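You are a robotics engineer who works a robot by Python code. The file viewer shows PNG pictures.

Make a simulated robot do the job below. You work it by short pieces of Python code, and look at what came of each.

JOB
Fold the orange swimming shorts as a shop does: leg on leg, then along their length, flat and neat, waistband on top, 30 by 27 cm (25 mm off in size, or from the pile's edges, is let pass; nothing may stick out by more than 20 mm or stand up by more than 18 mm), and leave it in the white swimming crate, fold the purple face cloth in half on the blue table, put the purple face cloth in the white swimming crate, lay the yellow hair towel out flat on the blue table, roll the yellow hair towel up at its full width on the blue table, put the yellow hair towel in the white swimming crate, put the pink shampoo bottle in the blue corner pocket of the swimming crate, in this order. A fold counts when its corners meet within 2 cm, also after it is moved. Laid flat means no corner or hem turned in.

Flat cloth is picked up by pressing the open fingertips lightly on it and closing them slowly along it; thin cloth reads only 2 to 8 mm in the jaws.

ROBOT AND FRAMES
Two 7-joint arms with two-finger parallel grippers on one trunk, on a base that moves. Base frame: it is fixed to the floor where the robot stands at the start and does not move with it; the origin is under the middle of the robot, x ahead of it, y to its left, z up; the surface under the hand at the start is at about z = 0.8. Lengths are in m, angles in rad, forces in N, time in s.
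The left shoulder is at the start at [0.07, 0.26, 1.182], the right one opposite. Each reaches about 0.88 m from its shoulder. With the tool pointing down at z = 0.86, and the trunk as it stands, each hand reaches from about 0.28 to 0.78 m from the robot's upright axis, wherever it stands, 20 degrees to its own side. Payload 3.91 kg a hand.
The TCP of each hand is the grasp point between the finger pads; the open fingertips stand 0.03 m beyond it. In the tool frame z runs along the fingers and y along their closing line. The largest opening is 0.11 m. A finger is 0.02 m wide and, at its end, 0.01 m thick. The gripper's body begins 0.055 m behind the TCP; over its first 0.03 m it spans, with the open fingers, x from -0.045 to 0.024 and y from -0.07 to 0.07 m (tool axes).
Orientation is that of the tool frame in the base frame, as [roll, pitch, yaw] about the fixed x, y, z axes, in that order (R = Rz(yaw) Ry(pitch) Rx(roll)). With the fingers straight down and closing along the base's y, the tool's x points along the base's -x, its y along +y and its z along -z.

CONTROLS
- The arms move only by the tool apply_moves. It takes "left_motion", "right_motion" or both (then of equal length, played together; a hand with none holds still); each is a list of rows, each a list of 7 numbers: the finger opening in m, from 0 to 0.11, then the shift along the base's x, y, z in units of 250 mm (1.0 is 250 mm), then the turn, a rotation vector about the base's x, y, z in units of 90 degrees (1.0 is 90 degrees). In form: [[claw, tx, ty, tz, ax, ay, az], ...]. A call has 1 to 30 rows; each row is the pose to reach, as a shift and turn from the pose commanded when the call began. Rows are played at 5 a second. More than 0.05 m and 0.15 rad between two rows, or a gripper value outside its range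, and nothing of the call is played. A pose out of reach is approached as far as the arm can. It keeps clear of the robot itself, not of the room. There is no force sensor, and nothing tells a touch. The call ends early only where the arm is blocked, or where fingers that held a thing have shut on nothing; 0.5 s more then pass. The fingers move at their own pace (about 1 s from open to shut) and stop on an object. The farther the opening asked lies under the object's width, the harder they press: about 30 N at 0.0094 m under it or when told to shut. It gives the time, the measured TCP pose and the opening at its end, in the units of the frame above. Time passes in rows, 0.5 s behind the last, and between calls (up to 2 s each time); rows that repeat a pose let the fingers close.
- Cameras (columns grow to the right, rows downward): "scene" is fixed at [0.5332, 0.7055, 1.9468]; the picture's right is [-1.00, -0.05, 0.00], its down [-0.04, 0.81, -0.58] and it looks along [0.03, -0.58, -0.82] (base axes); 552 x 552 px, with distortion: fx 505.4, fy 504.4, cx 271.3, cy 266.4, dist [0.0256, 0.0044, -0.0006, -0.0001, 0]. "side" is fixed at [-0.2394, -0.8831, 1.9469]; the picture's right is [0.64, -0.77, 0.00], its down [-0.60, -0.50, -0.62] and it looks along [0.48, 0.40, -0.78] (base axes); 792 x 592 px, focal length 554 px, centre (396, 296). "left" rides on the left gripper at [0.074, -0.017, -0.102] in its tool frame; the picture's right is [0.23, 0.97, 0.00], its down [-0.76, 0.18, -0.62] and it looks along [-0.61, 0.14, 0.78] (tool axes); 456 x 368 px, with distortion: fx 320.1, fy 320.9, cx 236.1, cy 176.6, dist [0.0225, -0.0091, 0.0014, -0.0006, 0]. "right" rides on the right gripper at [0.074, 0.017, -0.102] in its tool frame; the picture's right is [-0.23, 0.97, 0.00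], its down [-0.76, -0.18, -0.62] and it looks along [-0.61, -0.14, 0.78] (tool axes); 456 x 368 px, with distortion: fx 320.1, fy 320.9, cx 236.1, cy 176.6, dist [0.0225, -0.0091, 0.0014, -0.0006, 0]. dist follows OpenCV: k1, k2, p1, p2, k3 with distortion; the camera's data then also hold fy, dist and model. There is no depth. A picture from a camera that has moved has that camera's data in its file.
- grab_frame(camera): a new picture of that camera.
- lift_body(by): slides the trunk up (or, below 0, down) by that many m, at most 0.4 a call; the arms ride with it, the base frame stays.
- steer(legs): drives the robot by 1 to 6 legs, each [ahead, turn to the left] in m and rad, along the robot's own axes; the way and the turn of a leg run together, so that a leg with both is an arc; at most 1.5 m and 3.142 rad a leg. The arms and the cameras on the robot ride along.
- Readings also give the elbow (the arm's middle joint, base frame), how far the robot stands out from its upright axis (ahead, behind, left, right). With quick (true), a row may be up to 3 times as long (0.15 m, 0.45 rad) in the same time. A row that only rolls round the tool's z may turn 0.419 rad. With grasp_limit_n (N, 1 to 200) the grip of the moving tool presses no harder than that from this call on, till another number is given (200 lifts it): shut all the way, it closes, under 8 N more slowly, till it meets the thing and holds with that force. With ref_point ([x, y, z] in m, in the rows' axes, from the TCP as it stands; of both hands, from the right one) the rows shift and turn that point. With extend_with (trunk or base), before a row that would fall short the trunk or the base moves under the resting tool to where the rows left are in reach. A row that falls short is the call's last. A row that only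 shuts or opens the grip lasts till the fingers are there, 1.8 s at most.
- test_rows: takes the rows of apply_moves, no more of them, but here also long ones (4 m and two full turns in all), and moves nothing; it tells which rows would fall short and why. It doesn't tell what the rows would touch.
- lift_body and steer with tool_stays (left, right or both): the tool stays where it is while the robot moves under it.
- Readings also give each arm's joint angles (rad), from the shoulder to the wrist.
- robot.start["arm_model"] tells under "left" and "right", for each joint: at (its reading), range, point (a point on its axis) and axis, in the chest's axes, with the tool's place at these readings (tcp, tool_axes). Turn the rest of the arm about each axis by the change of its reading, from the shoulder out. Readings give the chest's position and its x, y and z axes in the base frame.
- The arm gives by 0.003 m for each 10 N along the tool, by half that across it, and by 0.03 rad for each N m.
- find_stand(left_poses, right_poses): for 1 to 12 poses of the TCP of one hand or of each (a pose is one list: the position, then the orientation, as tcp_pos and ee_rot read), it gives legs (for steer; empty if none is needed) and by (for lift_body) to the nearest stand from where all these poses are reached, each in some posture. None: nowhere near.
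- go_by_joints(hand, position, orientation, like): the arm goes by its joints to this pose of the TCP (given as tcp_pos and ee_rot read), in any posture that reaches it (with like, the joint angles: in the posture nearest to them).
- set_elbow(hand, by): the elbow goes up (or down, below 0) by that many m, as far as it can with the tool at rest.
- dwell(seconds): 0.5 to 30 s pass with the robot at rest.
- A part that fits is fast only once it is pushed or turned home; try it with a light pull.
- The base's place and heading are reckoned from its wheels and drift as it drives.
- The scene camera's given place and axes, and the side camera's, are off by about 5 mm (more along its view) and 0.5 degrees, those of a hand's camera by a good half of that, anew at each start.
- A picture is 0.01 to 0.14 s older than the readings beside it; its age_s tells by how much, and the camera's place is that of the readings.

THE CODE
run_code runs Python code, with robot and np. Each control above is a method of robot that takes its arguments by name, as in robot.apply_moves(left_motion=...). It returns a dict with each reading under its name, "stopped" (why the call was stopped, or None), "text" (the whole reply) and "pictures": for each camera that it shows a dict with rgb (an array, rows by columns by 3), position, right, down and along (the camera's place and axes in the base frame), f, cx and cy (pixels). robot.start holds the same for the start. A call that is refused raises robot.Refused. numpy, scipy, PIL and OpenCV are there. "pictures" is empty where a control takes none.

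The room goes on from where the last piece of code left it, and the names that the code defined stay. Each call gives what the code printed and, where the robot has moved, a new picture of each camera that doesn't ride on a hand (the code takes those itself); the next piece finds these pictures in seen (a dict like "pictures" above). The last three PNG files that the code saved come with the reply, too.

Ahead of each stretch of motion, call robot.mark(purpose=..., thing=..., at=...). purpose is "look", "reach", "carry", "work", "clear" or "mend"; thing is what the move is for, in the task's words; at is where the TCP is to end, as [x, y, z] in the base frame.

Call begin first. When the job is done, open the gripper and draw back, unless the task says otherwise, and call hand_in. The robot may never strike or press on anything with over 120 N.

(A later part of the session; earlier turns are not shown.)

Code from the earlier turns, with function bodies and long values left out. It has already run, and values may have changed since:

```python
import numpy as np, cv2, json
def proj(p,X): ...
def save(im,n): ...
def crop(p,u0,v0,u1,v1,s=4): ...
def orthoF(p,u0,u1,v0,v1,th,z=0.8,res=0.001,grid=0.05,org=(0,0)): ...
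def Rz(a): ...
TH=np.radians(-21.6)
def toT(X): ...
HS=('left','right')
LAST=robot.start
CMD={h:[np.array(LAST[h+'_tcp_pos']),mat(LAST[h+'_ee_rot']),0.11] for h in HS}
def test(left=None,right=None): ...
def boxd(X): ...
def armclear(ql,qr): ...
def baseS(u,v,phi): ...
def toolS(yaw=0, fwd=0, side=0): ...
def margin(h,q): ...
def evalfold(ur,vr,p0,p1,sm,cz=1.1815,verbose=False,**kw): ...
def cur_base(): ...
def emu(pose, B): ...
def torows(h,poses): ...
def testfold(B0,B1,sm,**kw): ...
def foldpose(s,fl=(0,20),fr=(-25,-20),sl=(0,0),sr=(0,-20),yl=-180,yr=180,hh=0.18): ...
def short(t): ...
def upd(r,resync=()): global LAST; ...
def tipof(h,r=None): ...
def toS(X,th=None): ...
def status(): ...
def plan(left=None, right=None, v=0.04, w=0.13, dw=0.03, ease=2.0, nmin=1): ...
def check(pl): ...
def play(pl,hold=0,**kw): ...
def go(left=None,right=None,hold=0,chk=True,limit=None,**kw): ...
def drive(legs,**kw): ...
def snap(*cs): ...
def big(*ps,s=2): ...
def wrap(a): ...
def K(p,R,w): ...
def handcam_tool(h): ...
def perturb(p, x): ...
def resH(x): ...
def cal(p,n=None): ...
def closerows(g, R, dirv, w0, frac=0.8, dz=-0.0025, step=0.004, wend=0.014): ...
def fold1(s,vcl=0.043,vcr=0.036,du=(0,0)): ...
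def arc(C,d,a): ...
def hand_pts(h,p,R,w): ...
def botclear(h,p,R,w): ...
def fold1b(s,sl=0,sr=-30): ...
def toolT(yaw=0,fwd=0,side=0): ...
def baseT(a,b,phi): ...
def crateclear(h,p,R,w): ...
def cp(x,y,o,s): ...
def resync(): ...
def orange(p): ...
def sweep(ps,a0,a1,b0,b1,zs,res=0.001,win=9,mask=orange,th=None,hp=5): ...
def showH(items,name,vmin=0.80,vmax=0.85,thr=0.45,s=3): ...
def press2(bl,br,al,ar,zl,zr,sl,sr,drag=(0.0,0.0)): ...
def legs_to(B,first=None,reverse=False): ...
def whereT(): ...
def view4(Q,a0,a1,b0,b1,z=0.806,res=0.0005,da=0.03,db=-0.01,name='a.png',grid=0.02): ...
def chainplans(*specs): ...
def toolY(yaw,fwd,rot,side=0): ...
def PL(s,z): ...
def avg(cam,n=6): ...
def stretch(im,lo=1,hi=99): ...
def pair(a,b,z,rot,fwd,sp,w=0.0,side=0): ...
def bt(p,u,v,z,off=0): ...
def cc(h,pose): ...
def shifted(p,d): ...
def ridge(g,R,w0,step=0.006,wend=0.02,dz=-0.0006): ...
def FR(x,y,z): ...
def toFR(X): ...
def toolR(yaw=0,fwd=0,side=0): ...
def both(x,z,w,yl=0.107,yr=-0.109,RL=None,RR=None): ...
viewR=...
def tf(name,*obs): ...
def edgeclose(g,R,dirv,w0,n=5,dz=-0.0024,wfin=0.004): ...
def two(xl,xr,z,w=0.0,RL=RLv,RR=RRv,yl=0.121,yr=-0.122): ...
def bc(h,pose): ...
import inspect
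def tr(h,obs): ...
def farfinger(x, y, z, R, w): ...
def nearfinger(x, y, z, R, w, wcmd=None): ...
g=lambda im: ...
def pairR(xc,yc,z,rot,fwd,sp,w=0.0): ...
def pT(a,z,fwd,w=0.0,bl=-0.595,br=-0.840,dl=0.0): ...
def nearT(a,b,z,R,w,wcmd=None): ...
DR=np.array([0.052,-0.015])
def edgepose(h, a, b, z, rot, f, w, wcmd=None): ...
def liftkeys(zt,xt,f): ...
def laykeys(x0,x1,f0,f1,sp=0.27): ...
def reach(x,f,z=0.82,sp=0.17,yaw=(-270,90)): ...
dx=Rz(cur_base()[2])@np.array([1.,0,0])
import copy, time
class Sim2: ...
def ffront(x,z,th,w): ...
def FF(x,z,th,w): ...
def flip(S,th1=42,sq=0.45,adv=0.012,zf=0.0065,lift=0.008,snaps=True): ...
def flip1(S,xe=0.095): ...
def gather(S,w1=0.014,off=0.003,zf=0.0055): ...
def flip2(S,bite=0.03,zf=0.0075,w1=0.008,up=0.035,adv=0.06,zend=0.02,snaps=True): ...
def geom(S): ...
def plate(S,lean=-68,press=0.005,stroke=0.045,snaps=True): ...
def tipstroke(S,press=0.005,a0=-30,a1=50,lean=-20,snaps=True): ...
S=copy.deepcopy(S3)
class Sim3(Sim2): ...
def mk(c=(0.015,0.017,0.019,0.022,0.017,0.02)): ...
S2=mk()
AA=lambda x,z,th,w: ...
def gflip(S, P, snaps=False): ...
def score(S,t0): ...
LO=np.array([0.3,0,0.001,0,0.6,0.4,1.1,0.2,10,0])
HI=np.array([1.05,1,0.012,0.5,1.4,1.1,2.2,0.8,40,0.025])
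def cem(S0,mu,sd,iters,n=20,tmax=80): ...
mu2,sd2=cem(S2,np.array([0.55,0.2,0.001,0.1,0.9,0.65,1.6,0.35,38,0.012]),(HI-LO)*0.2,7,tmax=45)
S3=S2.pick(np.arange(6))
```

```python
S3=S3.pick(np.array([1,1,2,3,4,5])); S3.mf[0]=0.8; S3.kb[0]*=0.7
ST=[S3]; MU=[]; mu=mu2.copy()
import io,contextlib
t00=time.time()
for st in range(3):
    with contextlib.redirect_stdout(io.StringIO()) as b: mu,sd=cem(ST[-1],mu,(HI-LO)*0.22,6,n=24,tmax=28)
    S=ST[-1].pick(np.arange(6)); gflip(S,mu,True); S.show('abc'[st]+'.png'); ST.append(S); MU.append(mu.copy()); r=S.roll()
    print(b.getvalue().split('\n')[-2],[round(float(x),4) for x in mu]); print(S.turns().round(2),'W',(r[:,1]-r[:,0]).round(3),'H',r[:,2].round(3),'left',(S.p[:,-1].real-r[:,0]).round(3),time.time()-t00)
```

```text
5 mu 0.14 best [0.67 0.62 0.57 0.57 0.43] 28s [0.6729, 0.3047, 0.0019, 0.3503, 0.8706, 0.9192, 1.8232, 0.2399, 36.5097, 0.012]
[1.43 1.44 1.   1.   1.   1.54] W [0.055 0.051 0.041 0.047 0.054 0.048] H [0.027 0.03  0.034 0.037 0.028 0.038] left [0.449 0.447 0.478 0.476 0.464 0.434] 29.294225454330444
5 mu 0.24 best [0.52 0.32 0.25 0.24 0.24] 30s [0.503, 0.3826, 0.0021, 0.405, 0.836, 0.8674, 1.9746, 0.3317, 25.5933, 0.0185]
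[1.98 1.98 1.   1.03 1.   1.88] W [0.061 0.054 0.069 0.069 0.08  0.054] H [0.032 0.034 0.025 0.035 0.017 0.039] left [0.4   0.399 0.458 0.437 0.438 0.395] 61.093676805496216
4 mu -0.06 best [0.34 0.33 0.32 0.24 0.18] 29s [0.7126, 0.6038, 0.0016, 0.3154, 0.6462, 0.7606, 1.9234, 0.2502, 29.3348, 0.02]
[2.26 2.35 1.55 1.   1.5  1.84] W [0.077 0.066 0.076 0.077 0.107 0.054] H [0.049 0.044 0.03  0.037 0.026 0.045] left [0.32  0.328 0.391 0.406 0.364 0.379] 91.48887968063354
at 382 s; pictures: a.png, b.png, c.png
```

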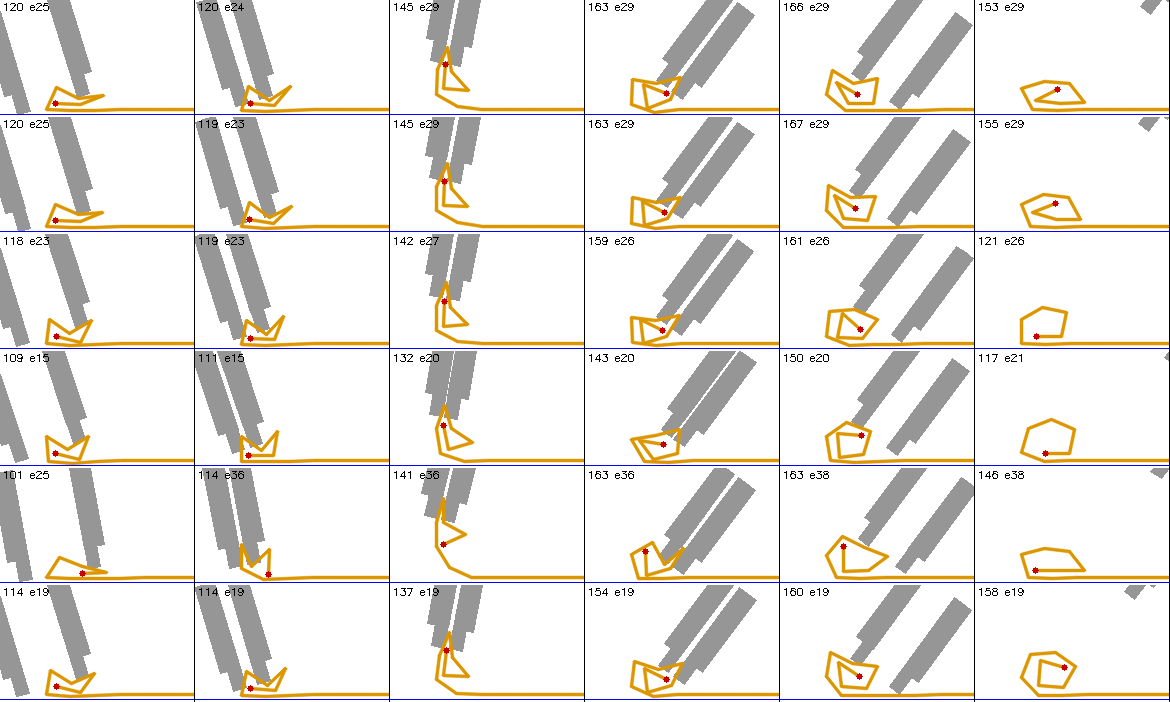

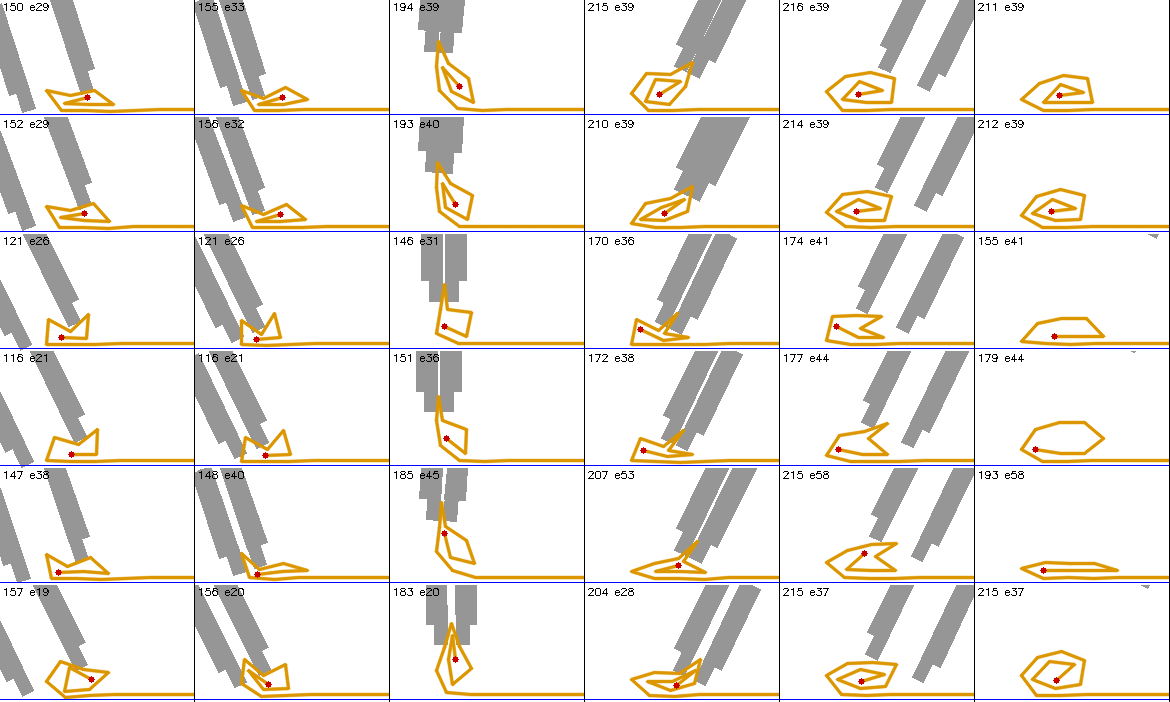

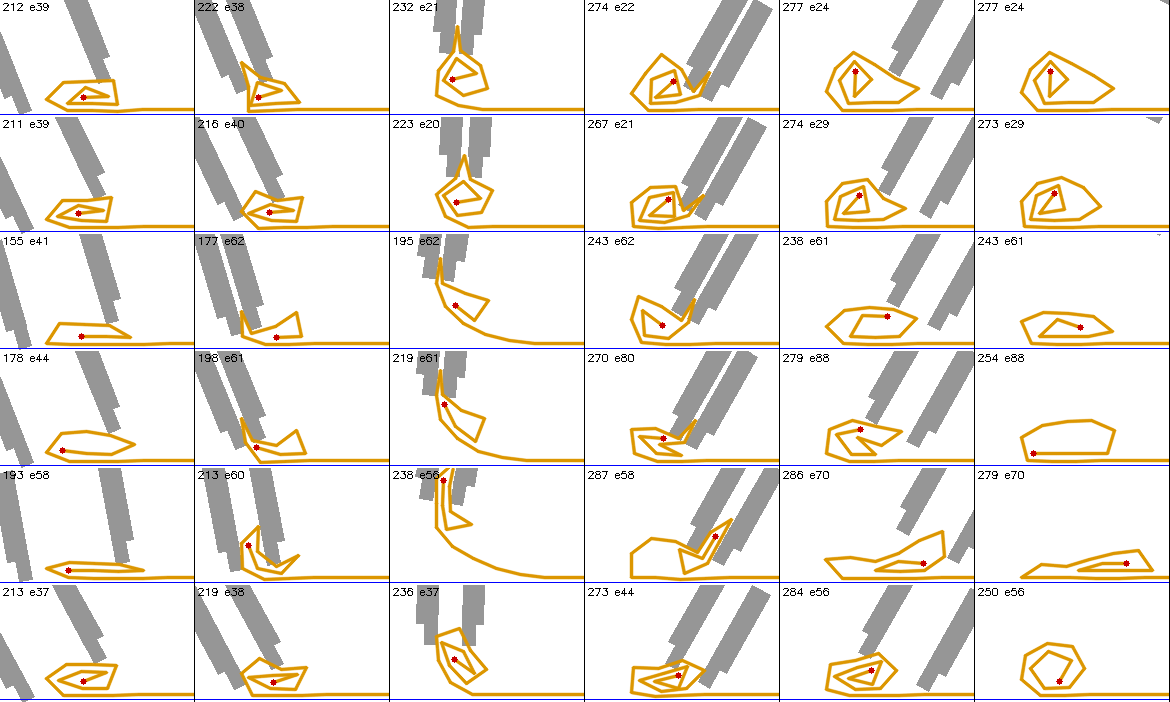

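```python
def fpose(h,x,y,z,f,w,wcmd=None,rot=0):
    # FAR fingertip's inner face at FR(x,y,z)
    R=Rz(np.radians(rot))@toolR(-270 if h=='left' else 90,f); yv=R[:,1]*np.sign(R[:,1]@dx)
    return K(FR(x,y,z)-yv*(w/2),R,w if wcmd is None else wcmd)
pl={'left':[],'right':[]}
for w,f in [(0.015,-2.5),(0.027,-2),(0.038,-1.5),(0.046,-1)]:
    pl['left'].append(fpose('left',0.3338,0.135,0.8028,f,w)); pl['right'].append(fpose('right',0.3333,-0.135,0.8028,f,w))
sv={h:list(CMD[h]) for h in HS}
for h in HS: CMD[h]=list(pl[h][-1])
p2=plan([fpose('left',0.335,0.133,0.825,-1,0.046),fpose('left',0.345,0.115,0.87,-1,0.046)],[fpose('right',0.335,-0.133,0.825,-1,0.046),fpose('right',0.345,-0.115,0.87,-1,0.046)],v=0.02,ease=1.5)
for h in HS: CMD[h]=sv[h]; pl[h]+=p2[h]
robot.mark(purpose='clear',thing='yellow hair towel',at=list(map(float,pl['left'][-1][0])))
if check(pl):
    play(pl)
    Q97={c:avg(c,4) for c in ('left','right','scene','side')}
    save(big(Q97['left'],Q97['right']),'b.png')
    viewR(Q97,0.22,0.50,-0.2,0.2,z=0.804,d=tuple(DR))
```

```text
10 rows: every row is in reach
t 384.1 stopped None base [0.1574, 0.3659, -0.446] chest z 1.1828
  left tcp [0.4962, 0.3307, 0.9005] err mm [-0.8 -0.3  0.9] rot err [-0.003 -0.001 -0.001] w 0.0457 q [1.857, 0.127, -2.014, 2.464, -1.105, -0.136, -0.899]
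  right tcp [0.3968, 0.1227, 0.8994] err mm [-1.  -0.8 -0.2] rot err [ 0.001 -0.003 -0.002] w 0.0457 q [1.861, 0.129, -2.026, 2.468, -1.096, -0.143, 2.244]
Traceback (most recent call last):
  File "code151", line 17, in <module>
    viewR(Q97,0.22,0.50,-0.2,0.2,z=0.804,d=tuple(DR))
    ~~~~~^^^^^^^^^^^^^^^^^^^^^^^^^^^^^^^^^^^^^^^^^^^^
  File "code88", line 11, in viewR
    for p in (shifted(Q['scene'],d),shifted(Q['side'],d),cal(Q['left']),cal(Q['right'])): o.append(orthoF(p,x0,x1,y0,y1,C[2],z,res,grid,org=C[:2]))
              ~~~~~~~^^^^^^^^^^^^^^
  File "code84", line 2, in shifted
    q=dict(p); q['position']=np.array(p['position'])+(T(d[0],d[1],0)-T(0,0,0)); return q
                                                      ~^^^^^^^^^^^^^
  File "code4", line 33, in T
    def T(a,b,z=0.8): return S(a,b,z,TH)
                             ~^^^^^^^^^^
TypeError: 'Sim3' object is not callable
at 384 s; pictures: scene, side, b.png
```

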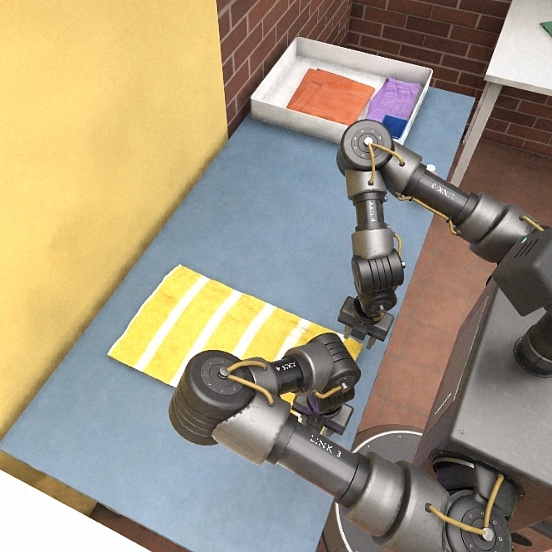

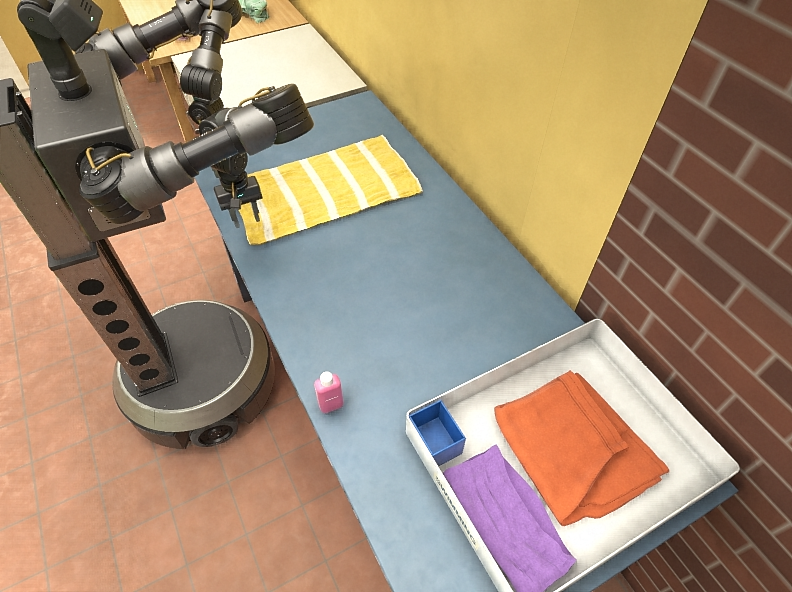

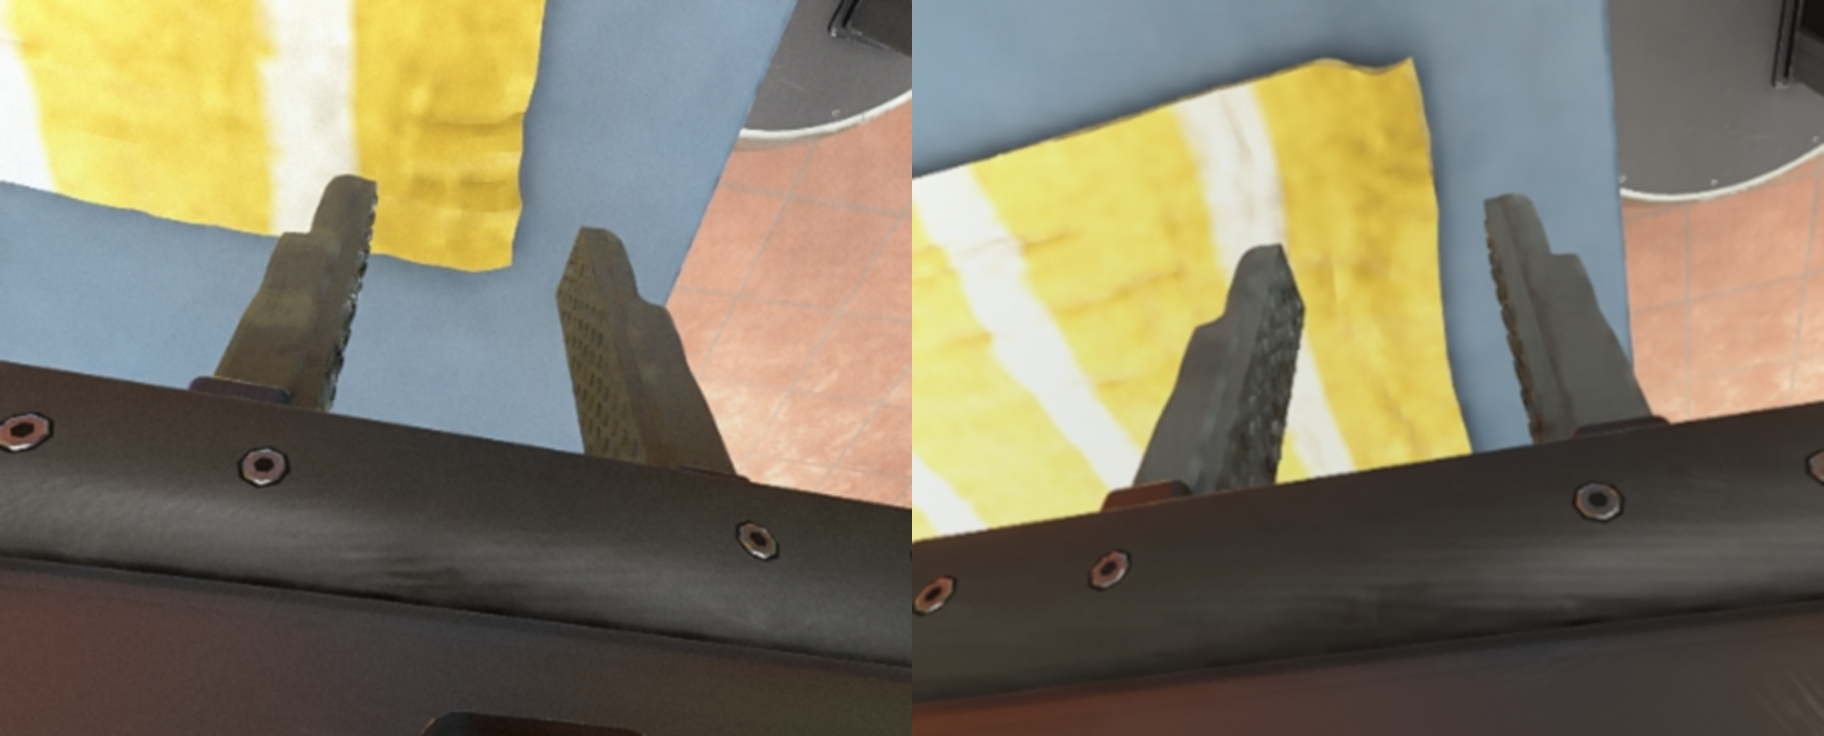

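```python
def T(a,b,z=0.8): return np.array([a*np.cos(TH)-b*np.sin(TH),a*np.sin(TH)+b*np.cos(TH),z])
print(toT(T(0.3,0.2,0.9)))
viewR(Q97,0.22,0.50,-0.2,0.2,z=0.804,d=tuple(DR))
save(np.hstack([orthoF(p,0.18,0.93,0.12,0.66,TH,0.805,0.0008,0.05) for p in (Q97['scene'],Q97['side'])]),'c.png')
for x in (0.32,0.335,0.35):
  for y in (0.09,0.10):
    L=[fpose('left',x,y,0.83,-3,0.045),fpose('left',x,y,0.801,-3,0.045),fpose('left',x,y,0.801,-7,0.0)]; R=[fpose('right',x,-y,0.83,-3,0.045),fpose('right',x,-y,0.801,-3,0.045),fpose('right',x,-y,0.801,-7,0.0)]
    print(x,y,short(test(L,R)['text']))
```

```text
[0.3 0.2 0.9]
0.32 0.09 every row is in reach
0.32 0.1 every row is in reach
0.335 0.09 every row is in reach
0.335 0.1 every row is in reach
0.35 0.09 every row is in reach
0.35 0.1 every row is in reach
at 384 s; pictures: scene, side, a.png, c.png
```

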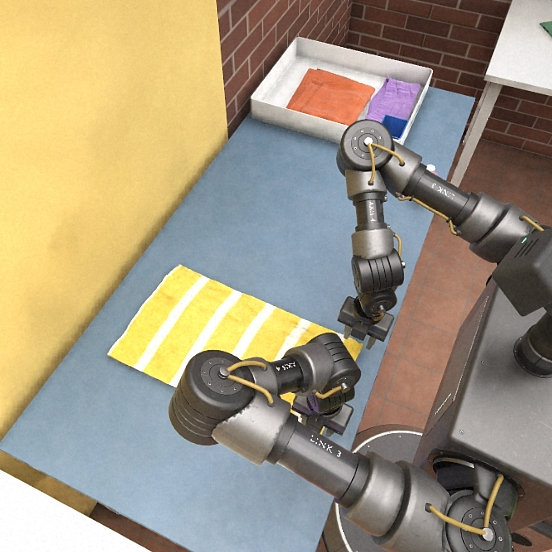

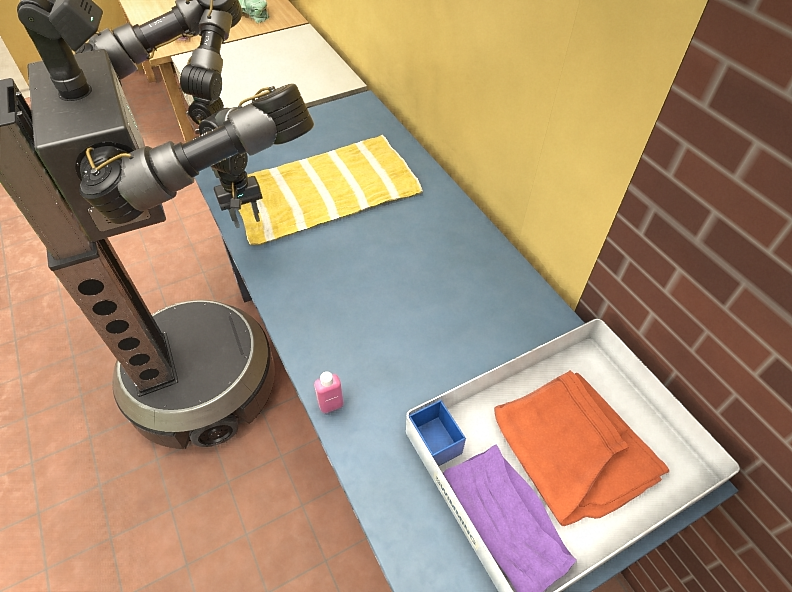

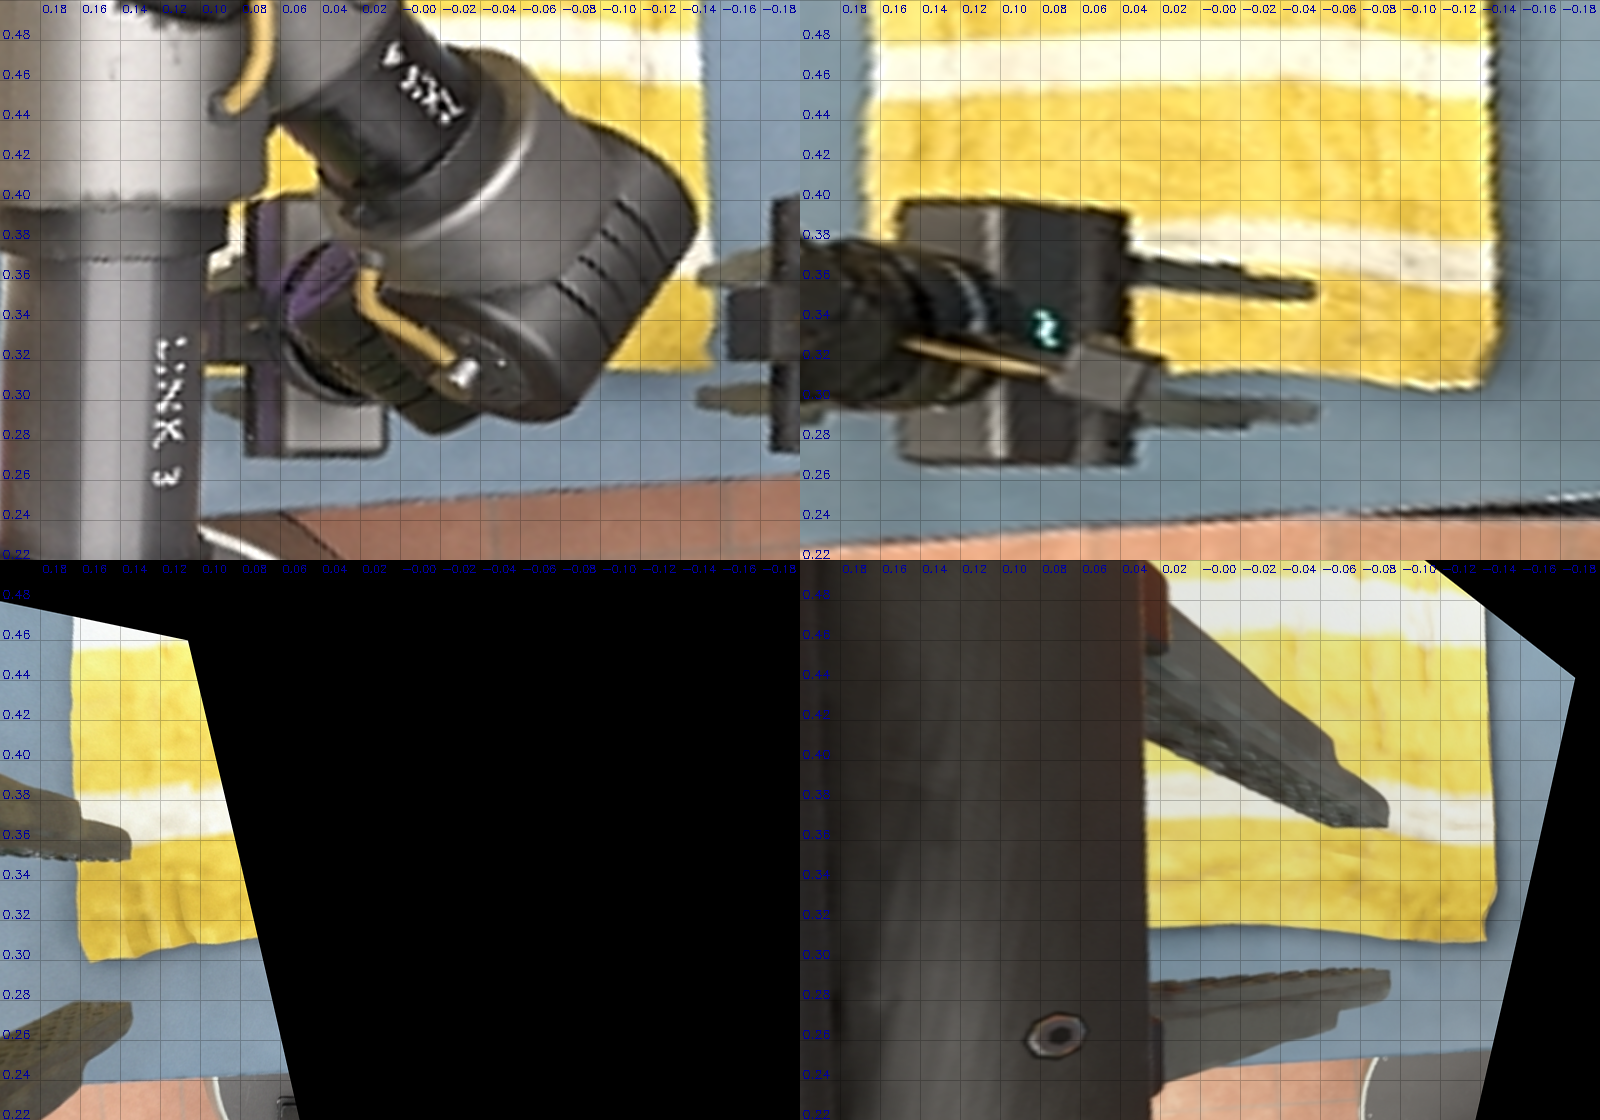

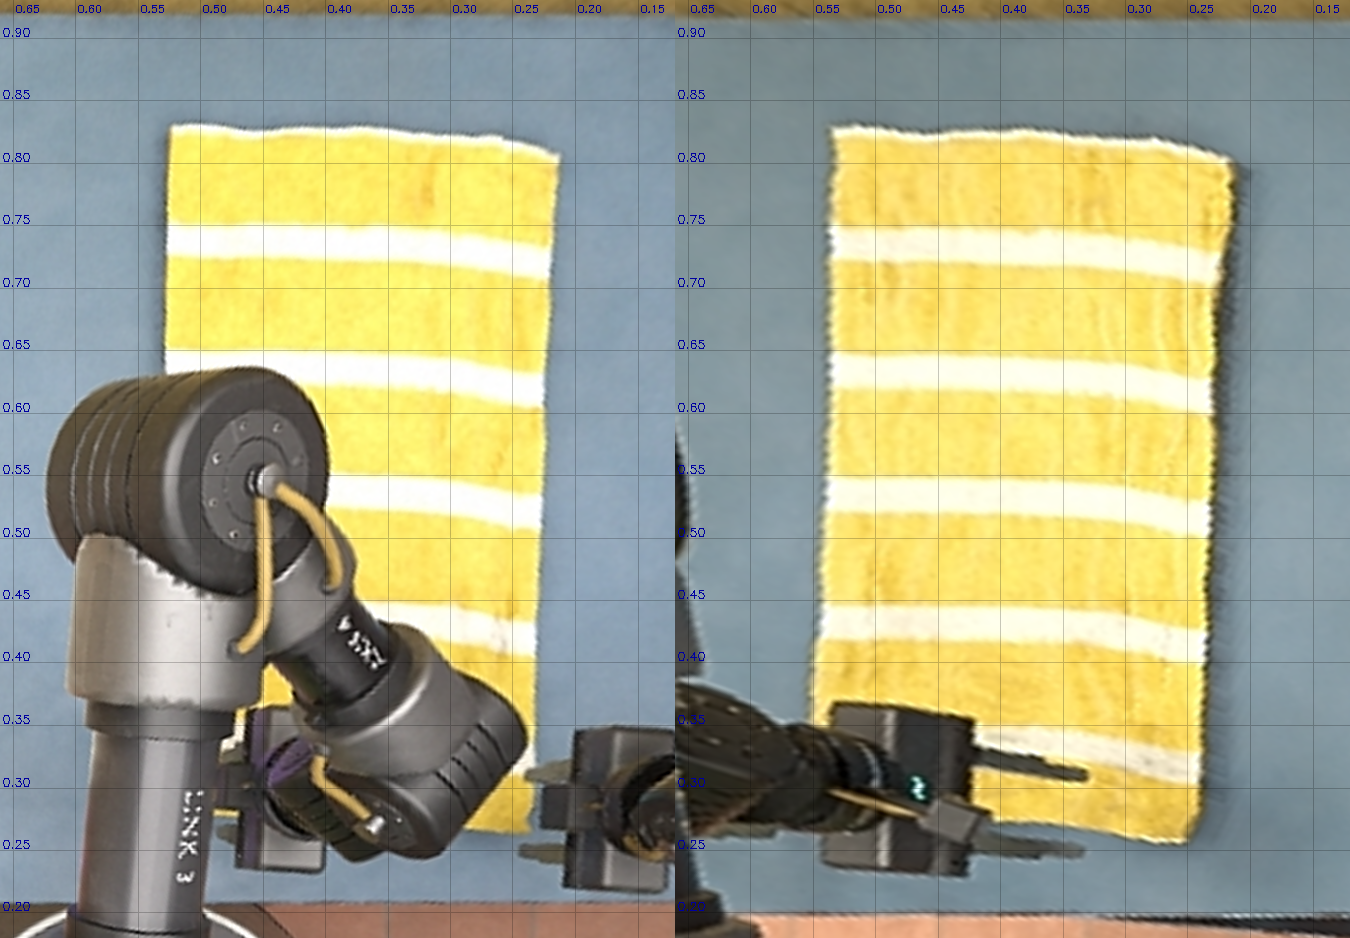

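```python
r=robot.dwell(seconds=1.5); upd(r)
YL,YR=0.098,-0.082; Z0=0.8005
def fp2(xl,xr,z,f,w,wcmd=None): return fpose('left',xl,YL,Z0+z,f,w,wcmd),fpose('right',xr,YR,Z0+z,f,w,wcmd)
def cp2(xl,xr,z,f,w): return K(FR(xl,YL,Z0+z),toolR(-270,f),w),K(FR(xr,YR,Z0+z),toolR(90,f),w)
def seq(*parts):
    # parts: (list of pose pairs, plan kwargs) or (list of pose pairs, None) for raw rows
    sv={h:list(CMD[h]) for h in HS}; out={h:[] for h in HS}
    for ks,kw in parts:
        p={'left':[k[0] for k in ks],'right':[k[1] for k in ks]}
        if kw is not None: p=plan(p['left'],p['right'],**kw)
        for h in HS: out[h]+=p[h]; CMD[h]=list(p[h][-1])
    for h in HS: CMD[h]=sv[h]
    return out
xl,xr=0.335,0.337
pl=seq(([fp2(xl,xr,0.025,-3,0.044),fp2(xl,xr,0.001,-3,0.042)],dict(v=0.018,ease=1.5)),
       ([fp2(xl,xr,z,f,w,c) for w,c,z,f in [(0.035,None,0.0006,-3.6),(0.028,None,0.0005,-4.4),(0.021,None,0.0005,-5.5),(0.014,None,0.0005,-7),(0.008,0.0,0.001,-7),(0.004,0.0,0.002,-7)]],None))
robot.mark(purpose='reach',thing='yellow hair towel',at=list(map(float,pl['left'][-1][0])))
if check(pl):
    play(pl); Q98={c:avg(c,2) for c in ('left','right')}; save(big(Q98['left'],Q98['right']),'a.png')
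    if min(LAST['left_width'],LAST['right_width'])>0.002:
        pl=seq(([cp2(0.352,0.354,0.04,12,0),cp2(0.384,0.386,0.035,30,0),cp2(0.407,0.409,0.018,40,0)],dict(v=0.02,w=0.11,ease=1.5)))
        robot.mark(purpose='work',thing='yellow hair towel',at=list(map(float,pl['left'][-1][0])))
        if check(pl):
            play(pl); Q99={c:avg(c,3) for c in ('left','right','scene','side')}; save(big(Q99['left'],Q99['right']),'b.png')
            save(np.hstack([crop(Q99['scene'],270,290,390,440,6),crop(Q99['side'],220,150,370,250,9)]),'c.png')
```

```text
13 rows: every row is in reach
t 388.6 stopped None base [0.1574, 0.3659, -0.446] chest z 1.1831
  left tcp [0.4954, 0.3119, 0.8331] err mm [-1.4 -0.3  1.1] rot err [-0.002  0.    -0.001] w 0.004 q [1.688, 0.002, -2.136, 2.36, -1.152, -0.396, -0.869]
  right tcp [0.4191, 0.1486, 0.8335] err mm [-1.9 -0.4  1.5] rot err [ 0.002 -0.001  0.001] w 0.0065 q [1.702, -0.033, -2.136, 2.328, -1.131, -0.372, 2.276]
10 rows: every row is in reach
t 391.5 stopped None base [0.1574, 0.3659, -0.446] chest z 1.1831
  left tcp [0.5832, 0.2697, 0.8416] err mm [-1.1 -0.7  0.1] rot err [-0.001 -0.001 -0.001] w 0.0037 q [1.641, 0.054, -2.211, 1.407, -1.131, 0.845, -1.854]
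  right tcp [0.5082, 0.1068, 0.842] err mm [-0.2 -0.4  0.5] rot err [ 0.001 -0.002 -0.001] w 0.0027 q [1.641, 0.019, -2.218, 1.375, -1.117, 0.867, 1.302]
at 392 s; pictures: scene, side, a.png, b.png
```

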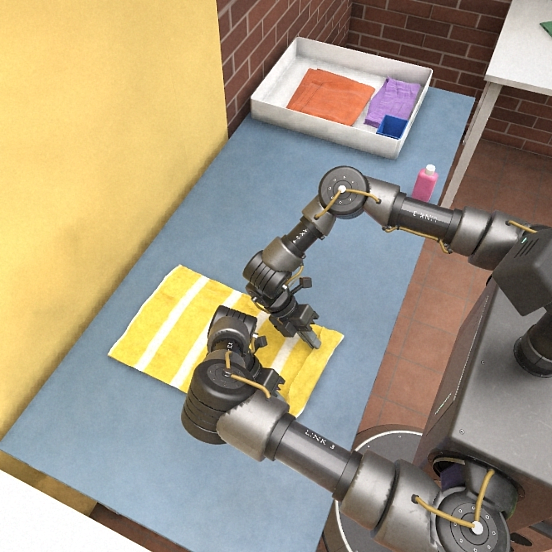

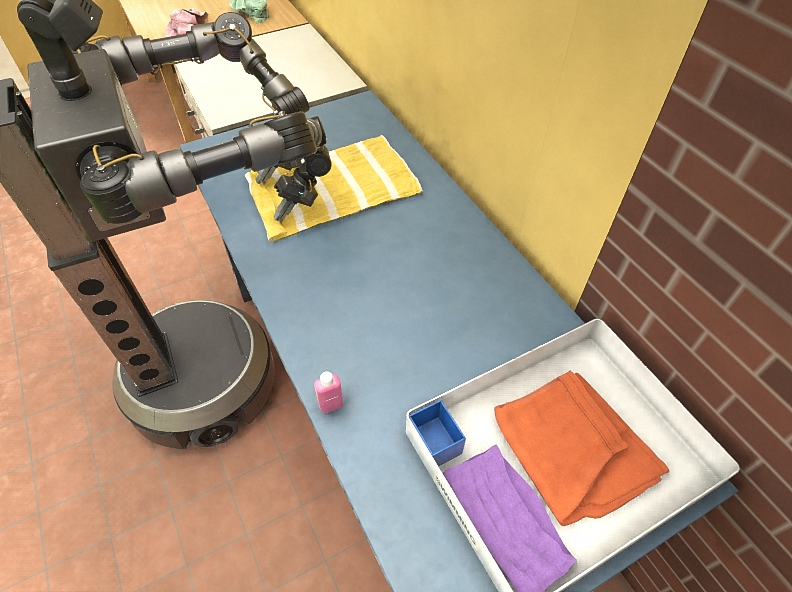

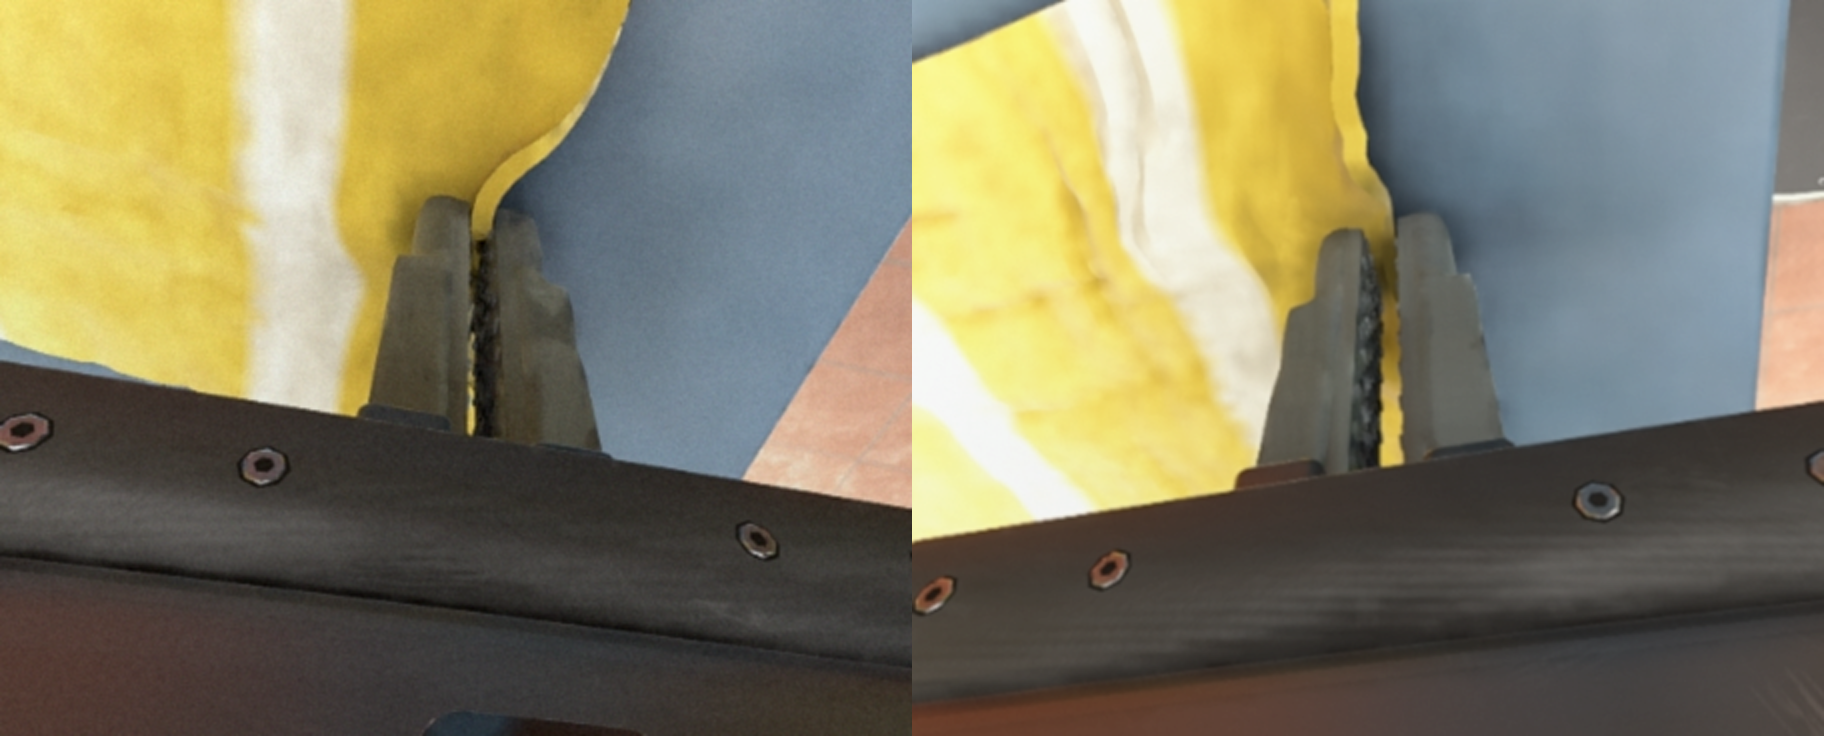

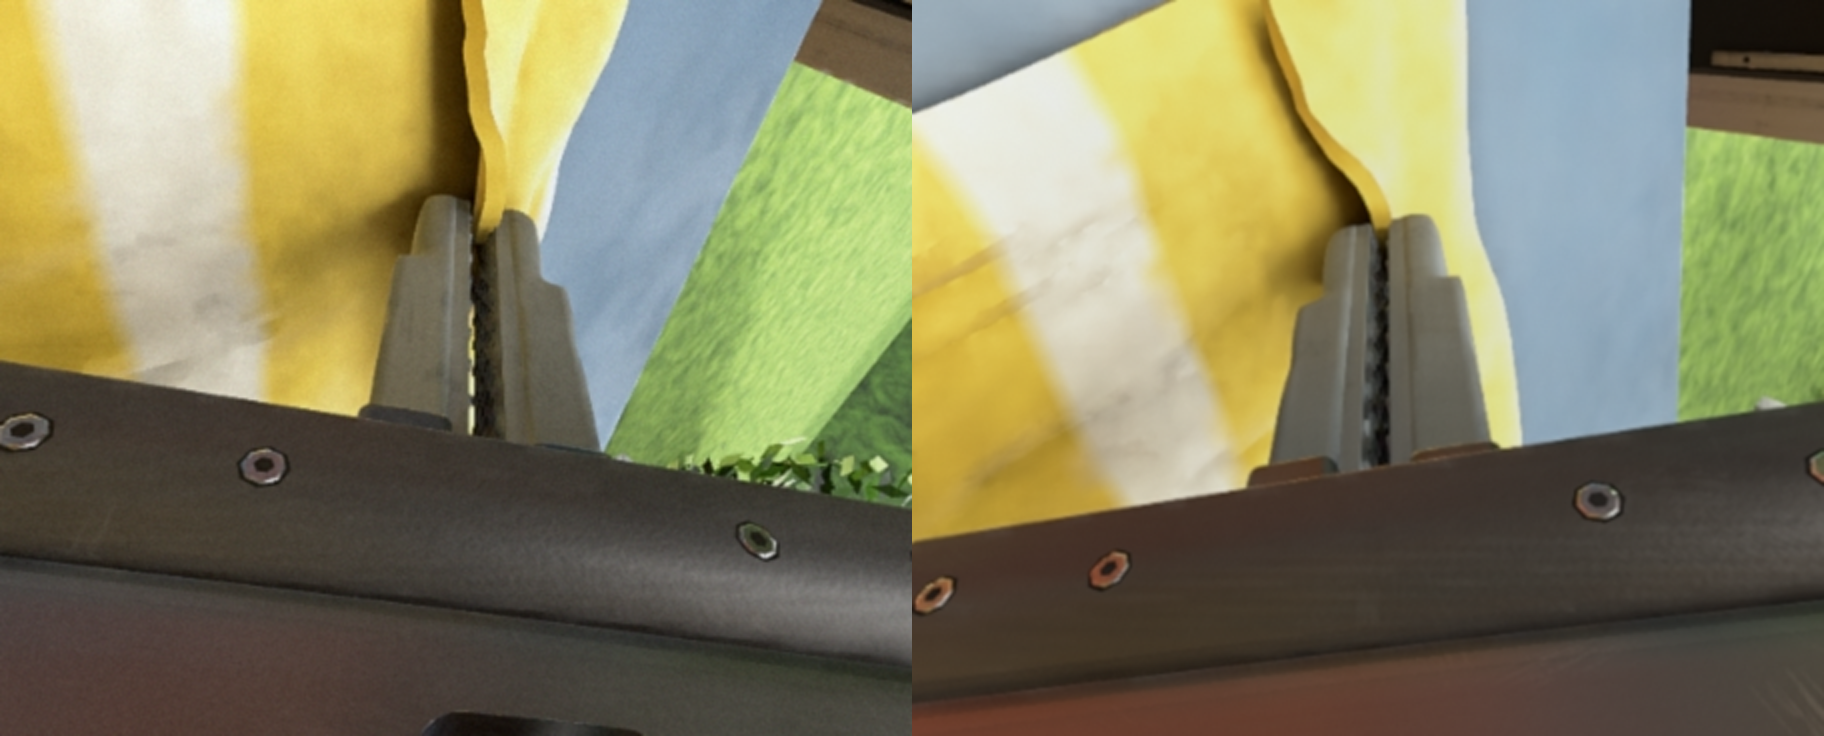

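```python
def vR(Q,x0,x1,z=0.81,y0=-0.19,y1=0.21): viewR(Q,x0,x1,y0,y1,z=z,d=tuple(DR))
vR(Q99,0.30,0.52)
save(np.hstack([crop(Q99['scene'],270,300,370,430,6),crop(Q99['side'],230,165,330,243,10)]),'c.png')
```

```text
at 392 s; pictures: a.png, c.png
```

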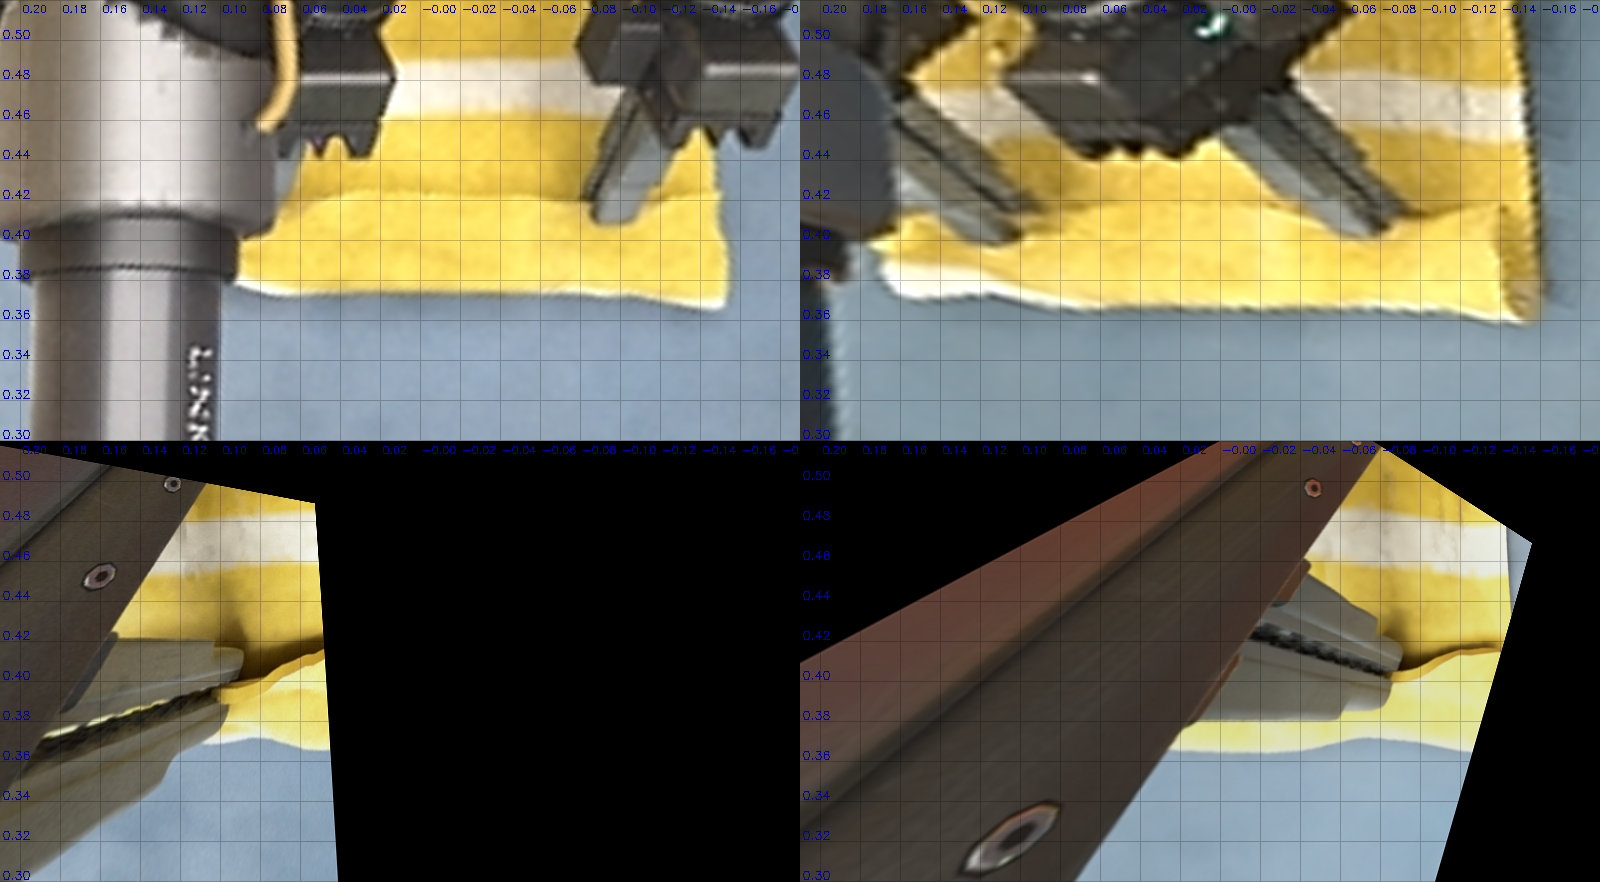

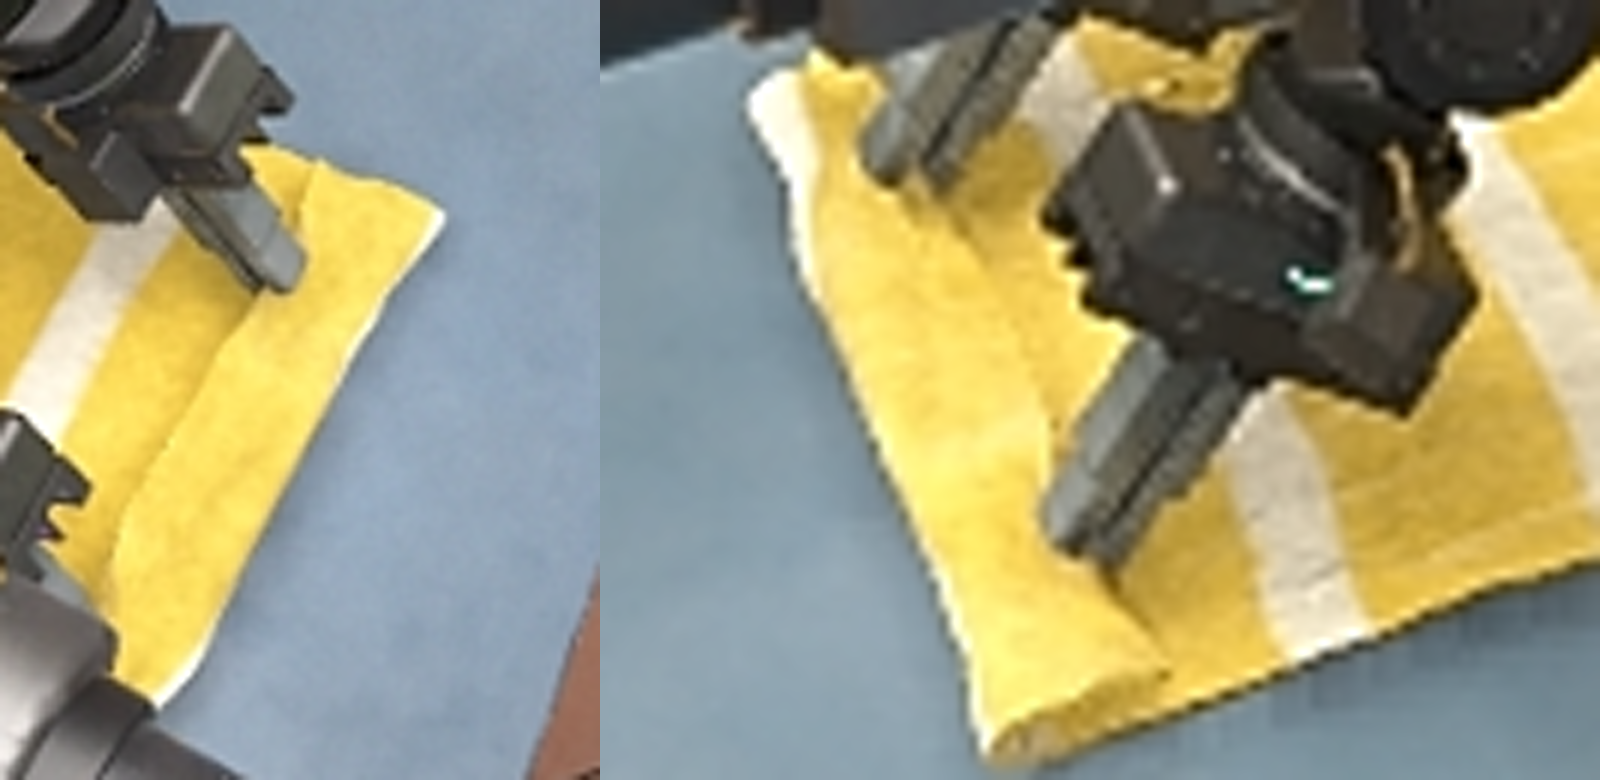

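```python
pl=seq(([cp2(0.417,0.417,0.016,40,0)],dict(v=0.01,ease=0.5)),
       ([cp2(0.425,0.425,0.021,40,0.016),cp2(0.44,0.44,0.042,32,0.028),cp2(0.42,0.42,0.062,12,0.045),fp2(0.412,0.412,0.055,-6,0.058)],dict(v=0.018,w=0.13,dw=0.012,ease=1.0)))
robot.mark(purpose='work',thing='yellow hair towel',at=list(map(float,pl['left'][-1][0])))
def look(n=4):
    Q={c:avg(c,n) for c in ('left','right','scene','side')}; save(big(Q['left'],Q['right']),'b.png'); return Q
def ends(Q,x,s1=8,s2=10):
    o=[]
    for cam,y,s,hw,hh in (('scene',0.0,s1,50,50),('side',-0.06,s2,40,40)):
        u,v=proj(shifted(Q[cam],tuple(DR)),FR(x,y,0.82)).round().astype(int); o.append(crop(Q[cam],u-hw,v-hh,u+hw,v+hh,s))
    save(np.hstack(o),'c.png')
if check(pl):
    play(pl); Q100=look(); vR(Q100,0.30,0.52); ends(Q100,0.40)
```

```text
12 rows: every row is in reach
t 394.6 stopped None base [0.1574, 0.3659, -0.446] chest z 1.183
  left tcp [0.5411, 0.2903, 0.8825] err mm [-1.4 -0.1  0.2] rot err [-0.001  0.003  0.001] w 0.0589 q [1.829, 0.12, -2.065, 2.278, -1.101, -0.178, -1.066]
  right tcp [0.4637, 0.1277, 0.8824] err mm [-1.2 -0.3  0.1] rot err [ 0.003  0.001 -0.   ] w 0.0587 q [1.836, 0.077, -2.063, 2.25, -1.091, -0.162, 2.093]
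at 395 s; pictures: scene, side, b.png, a.png, c.png
```

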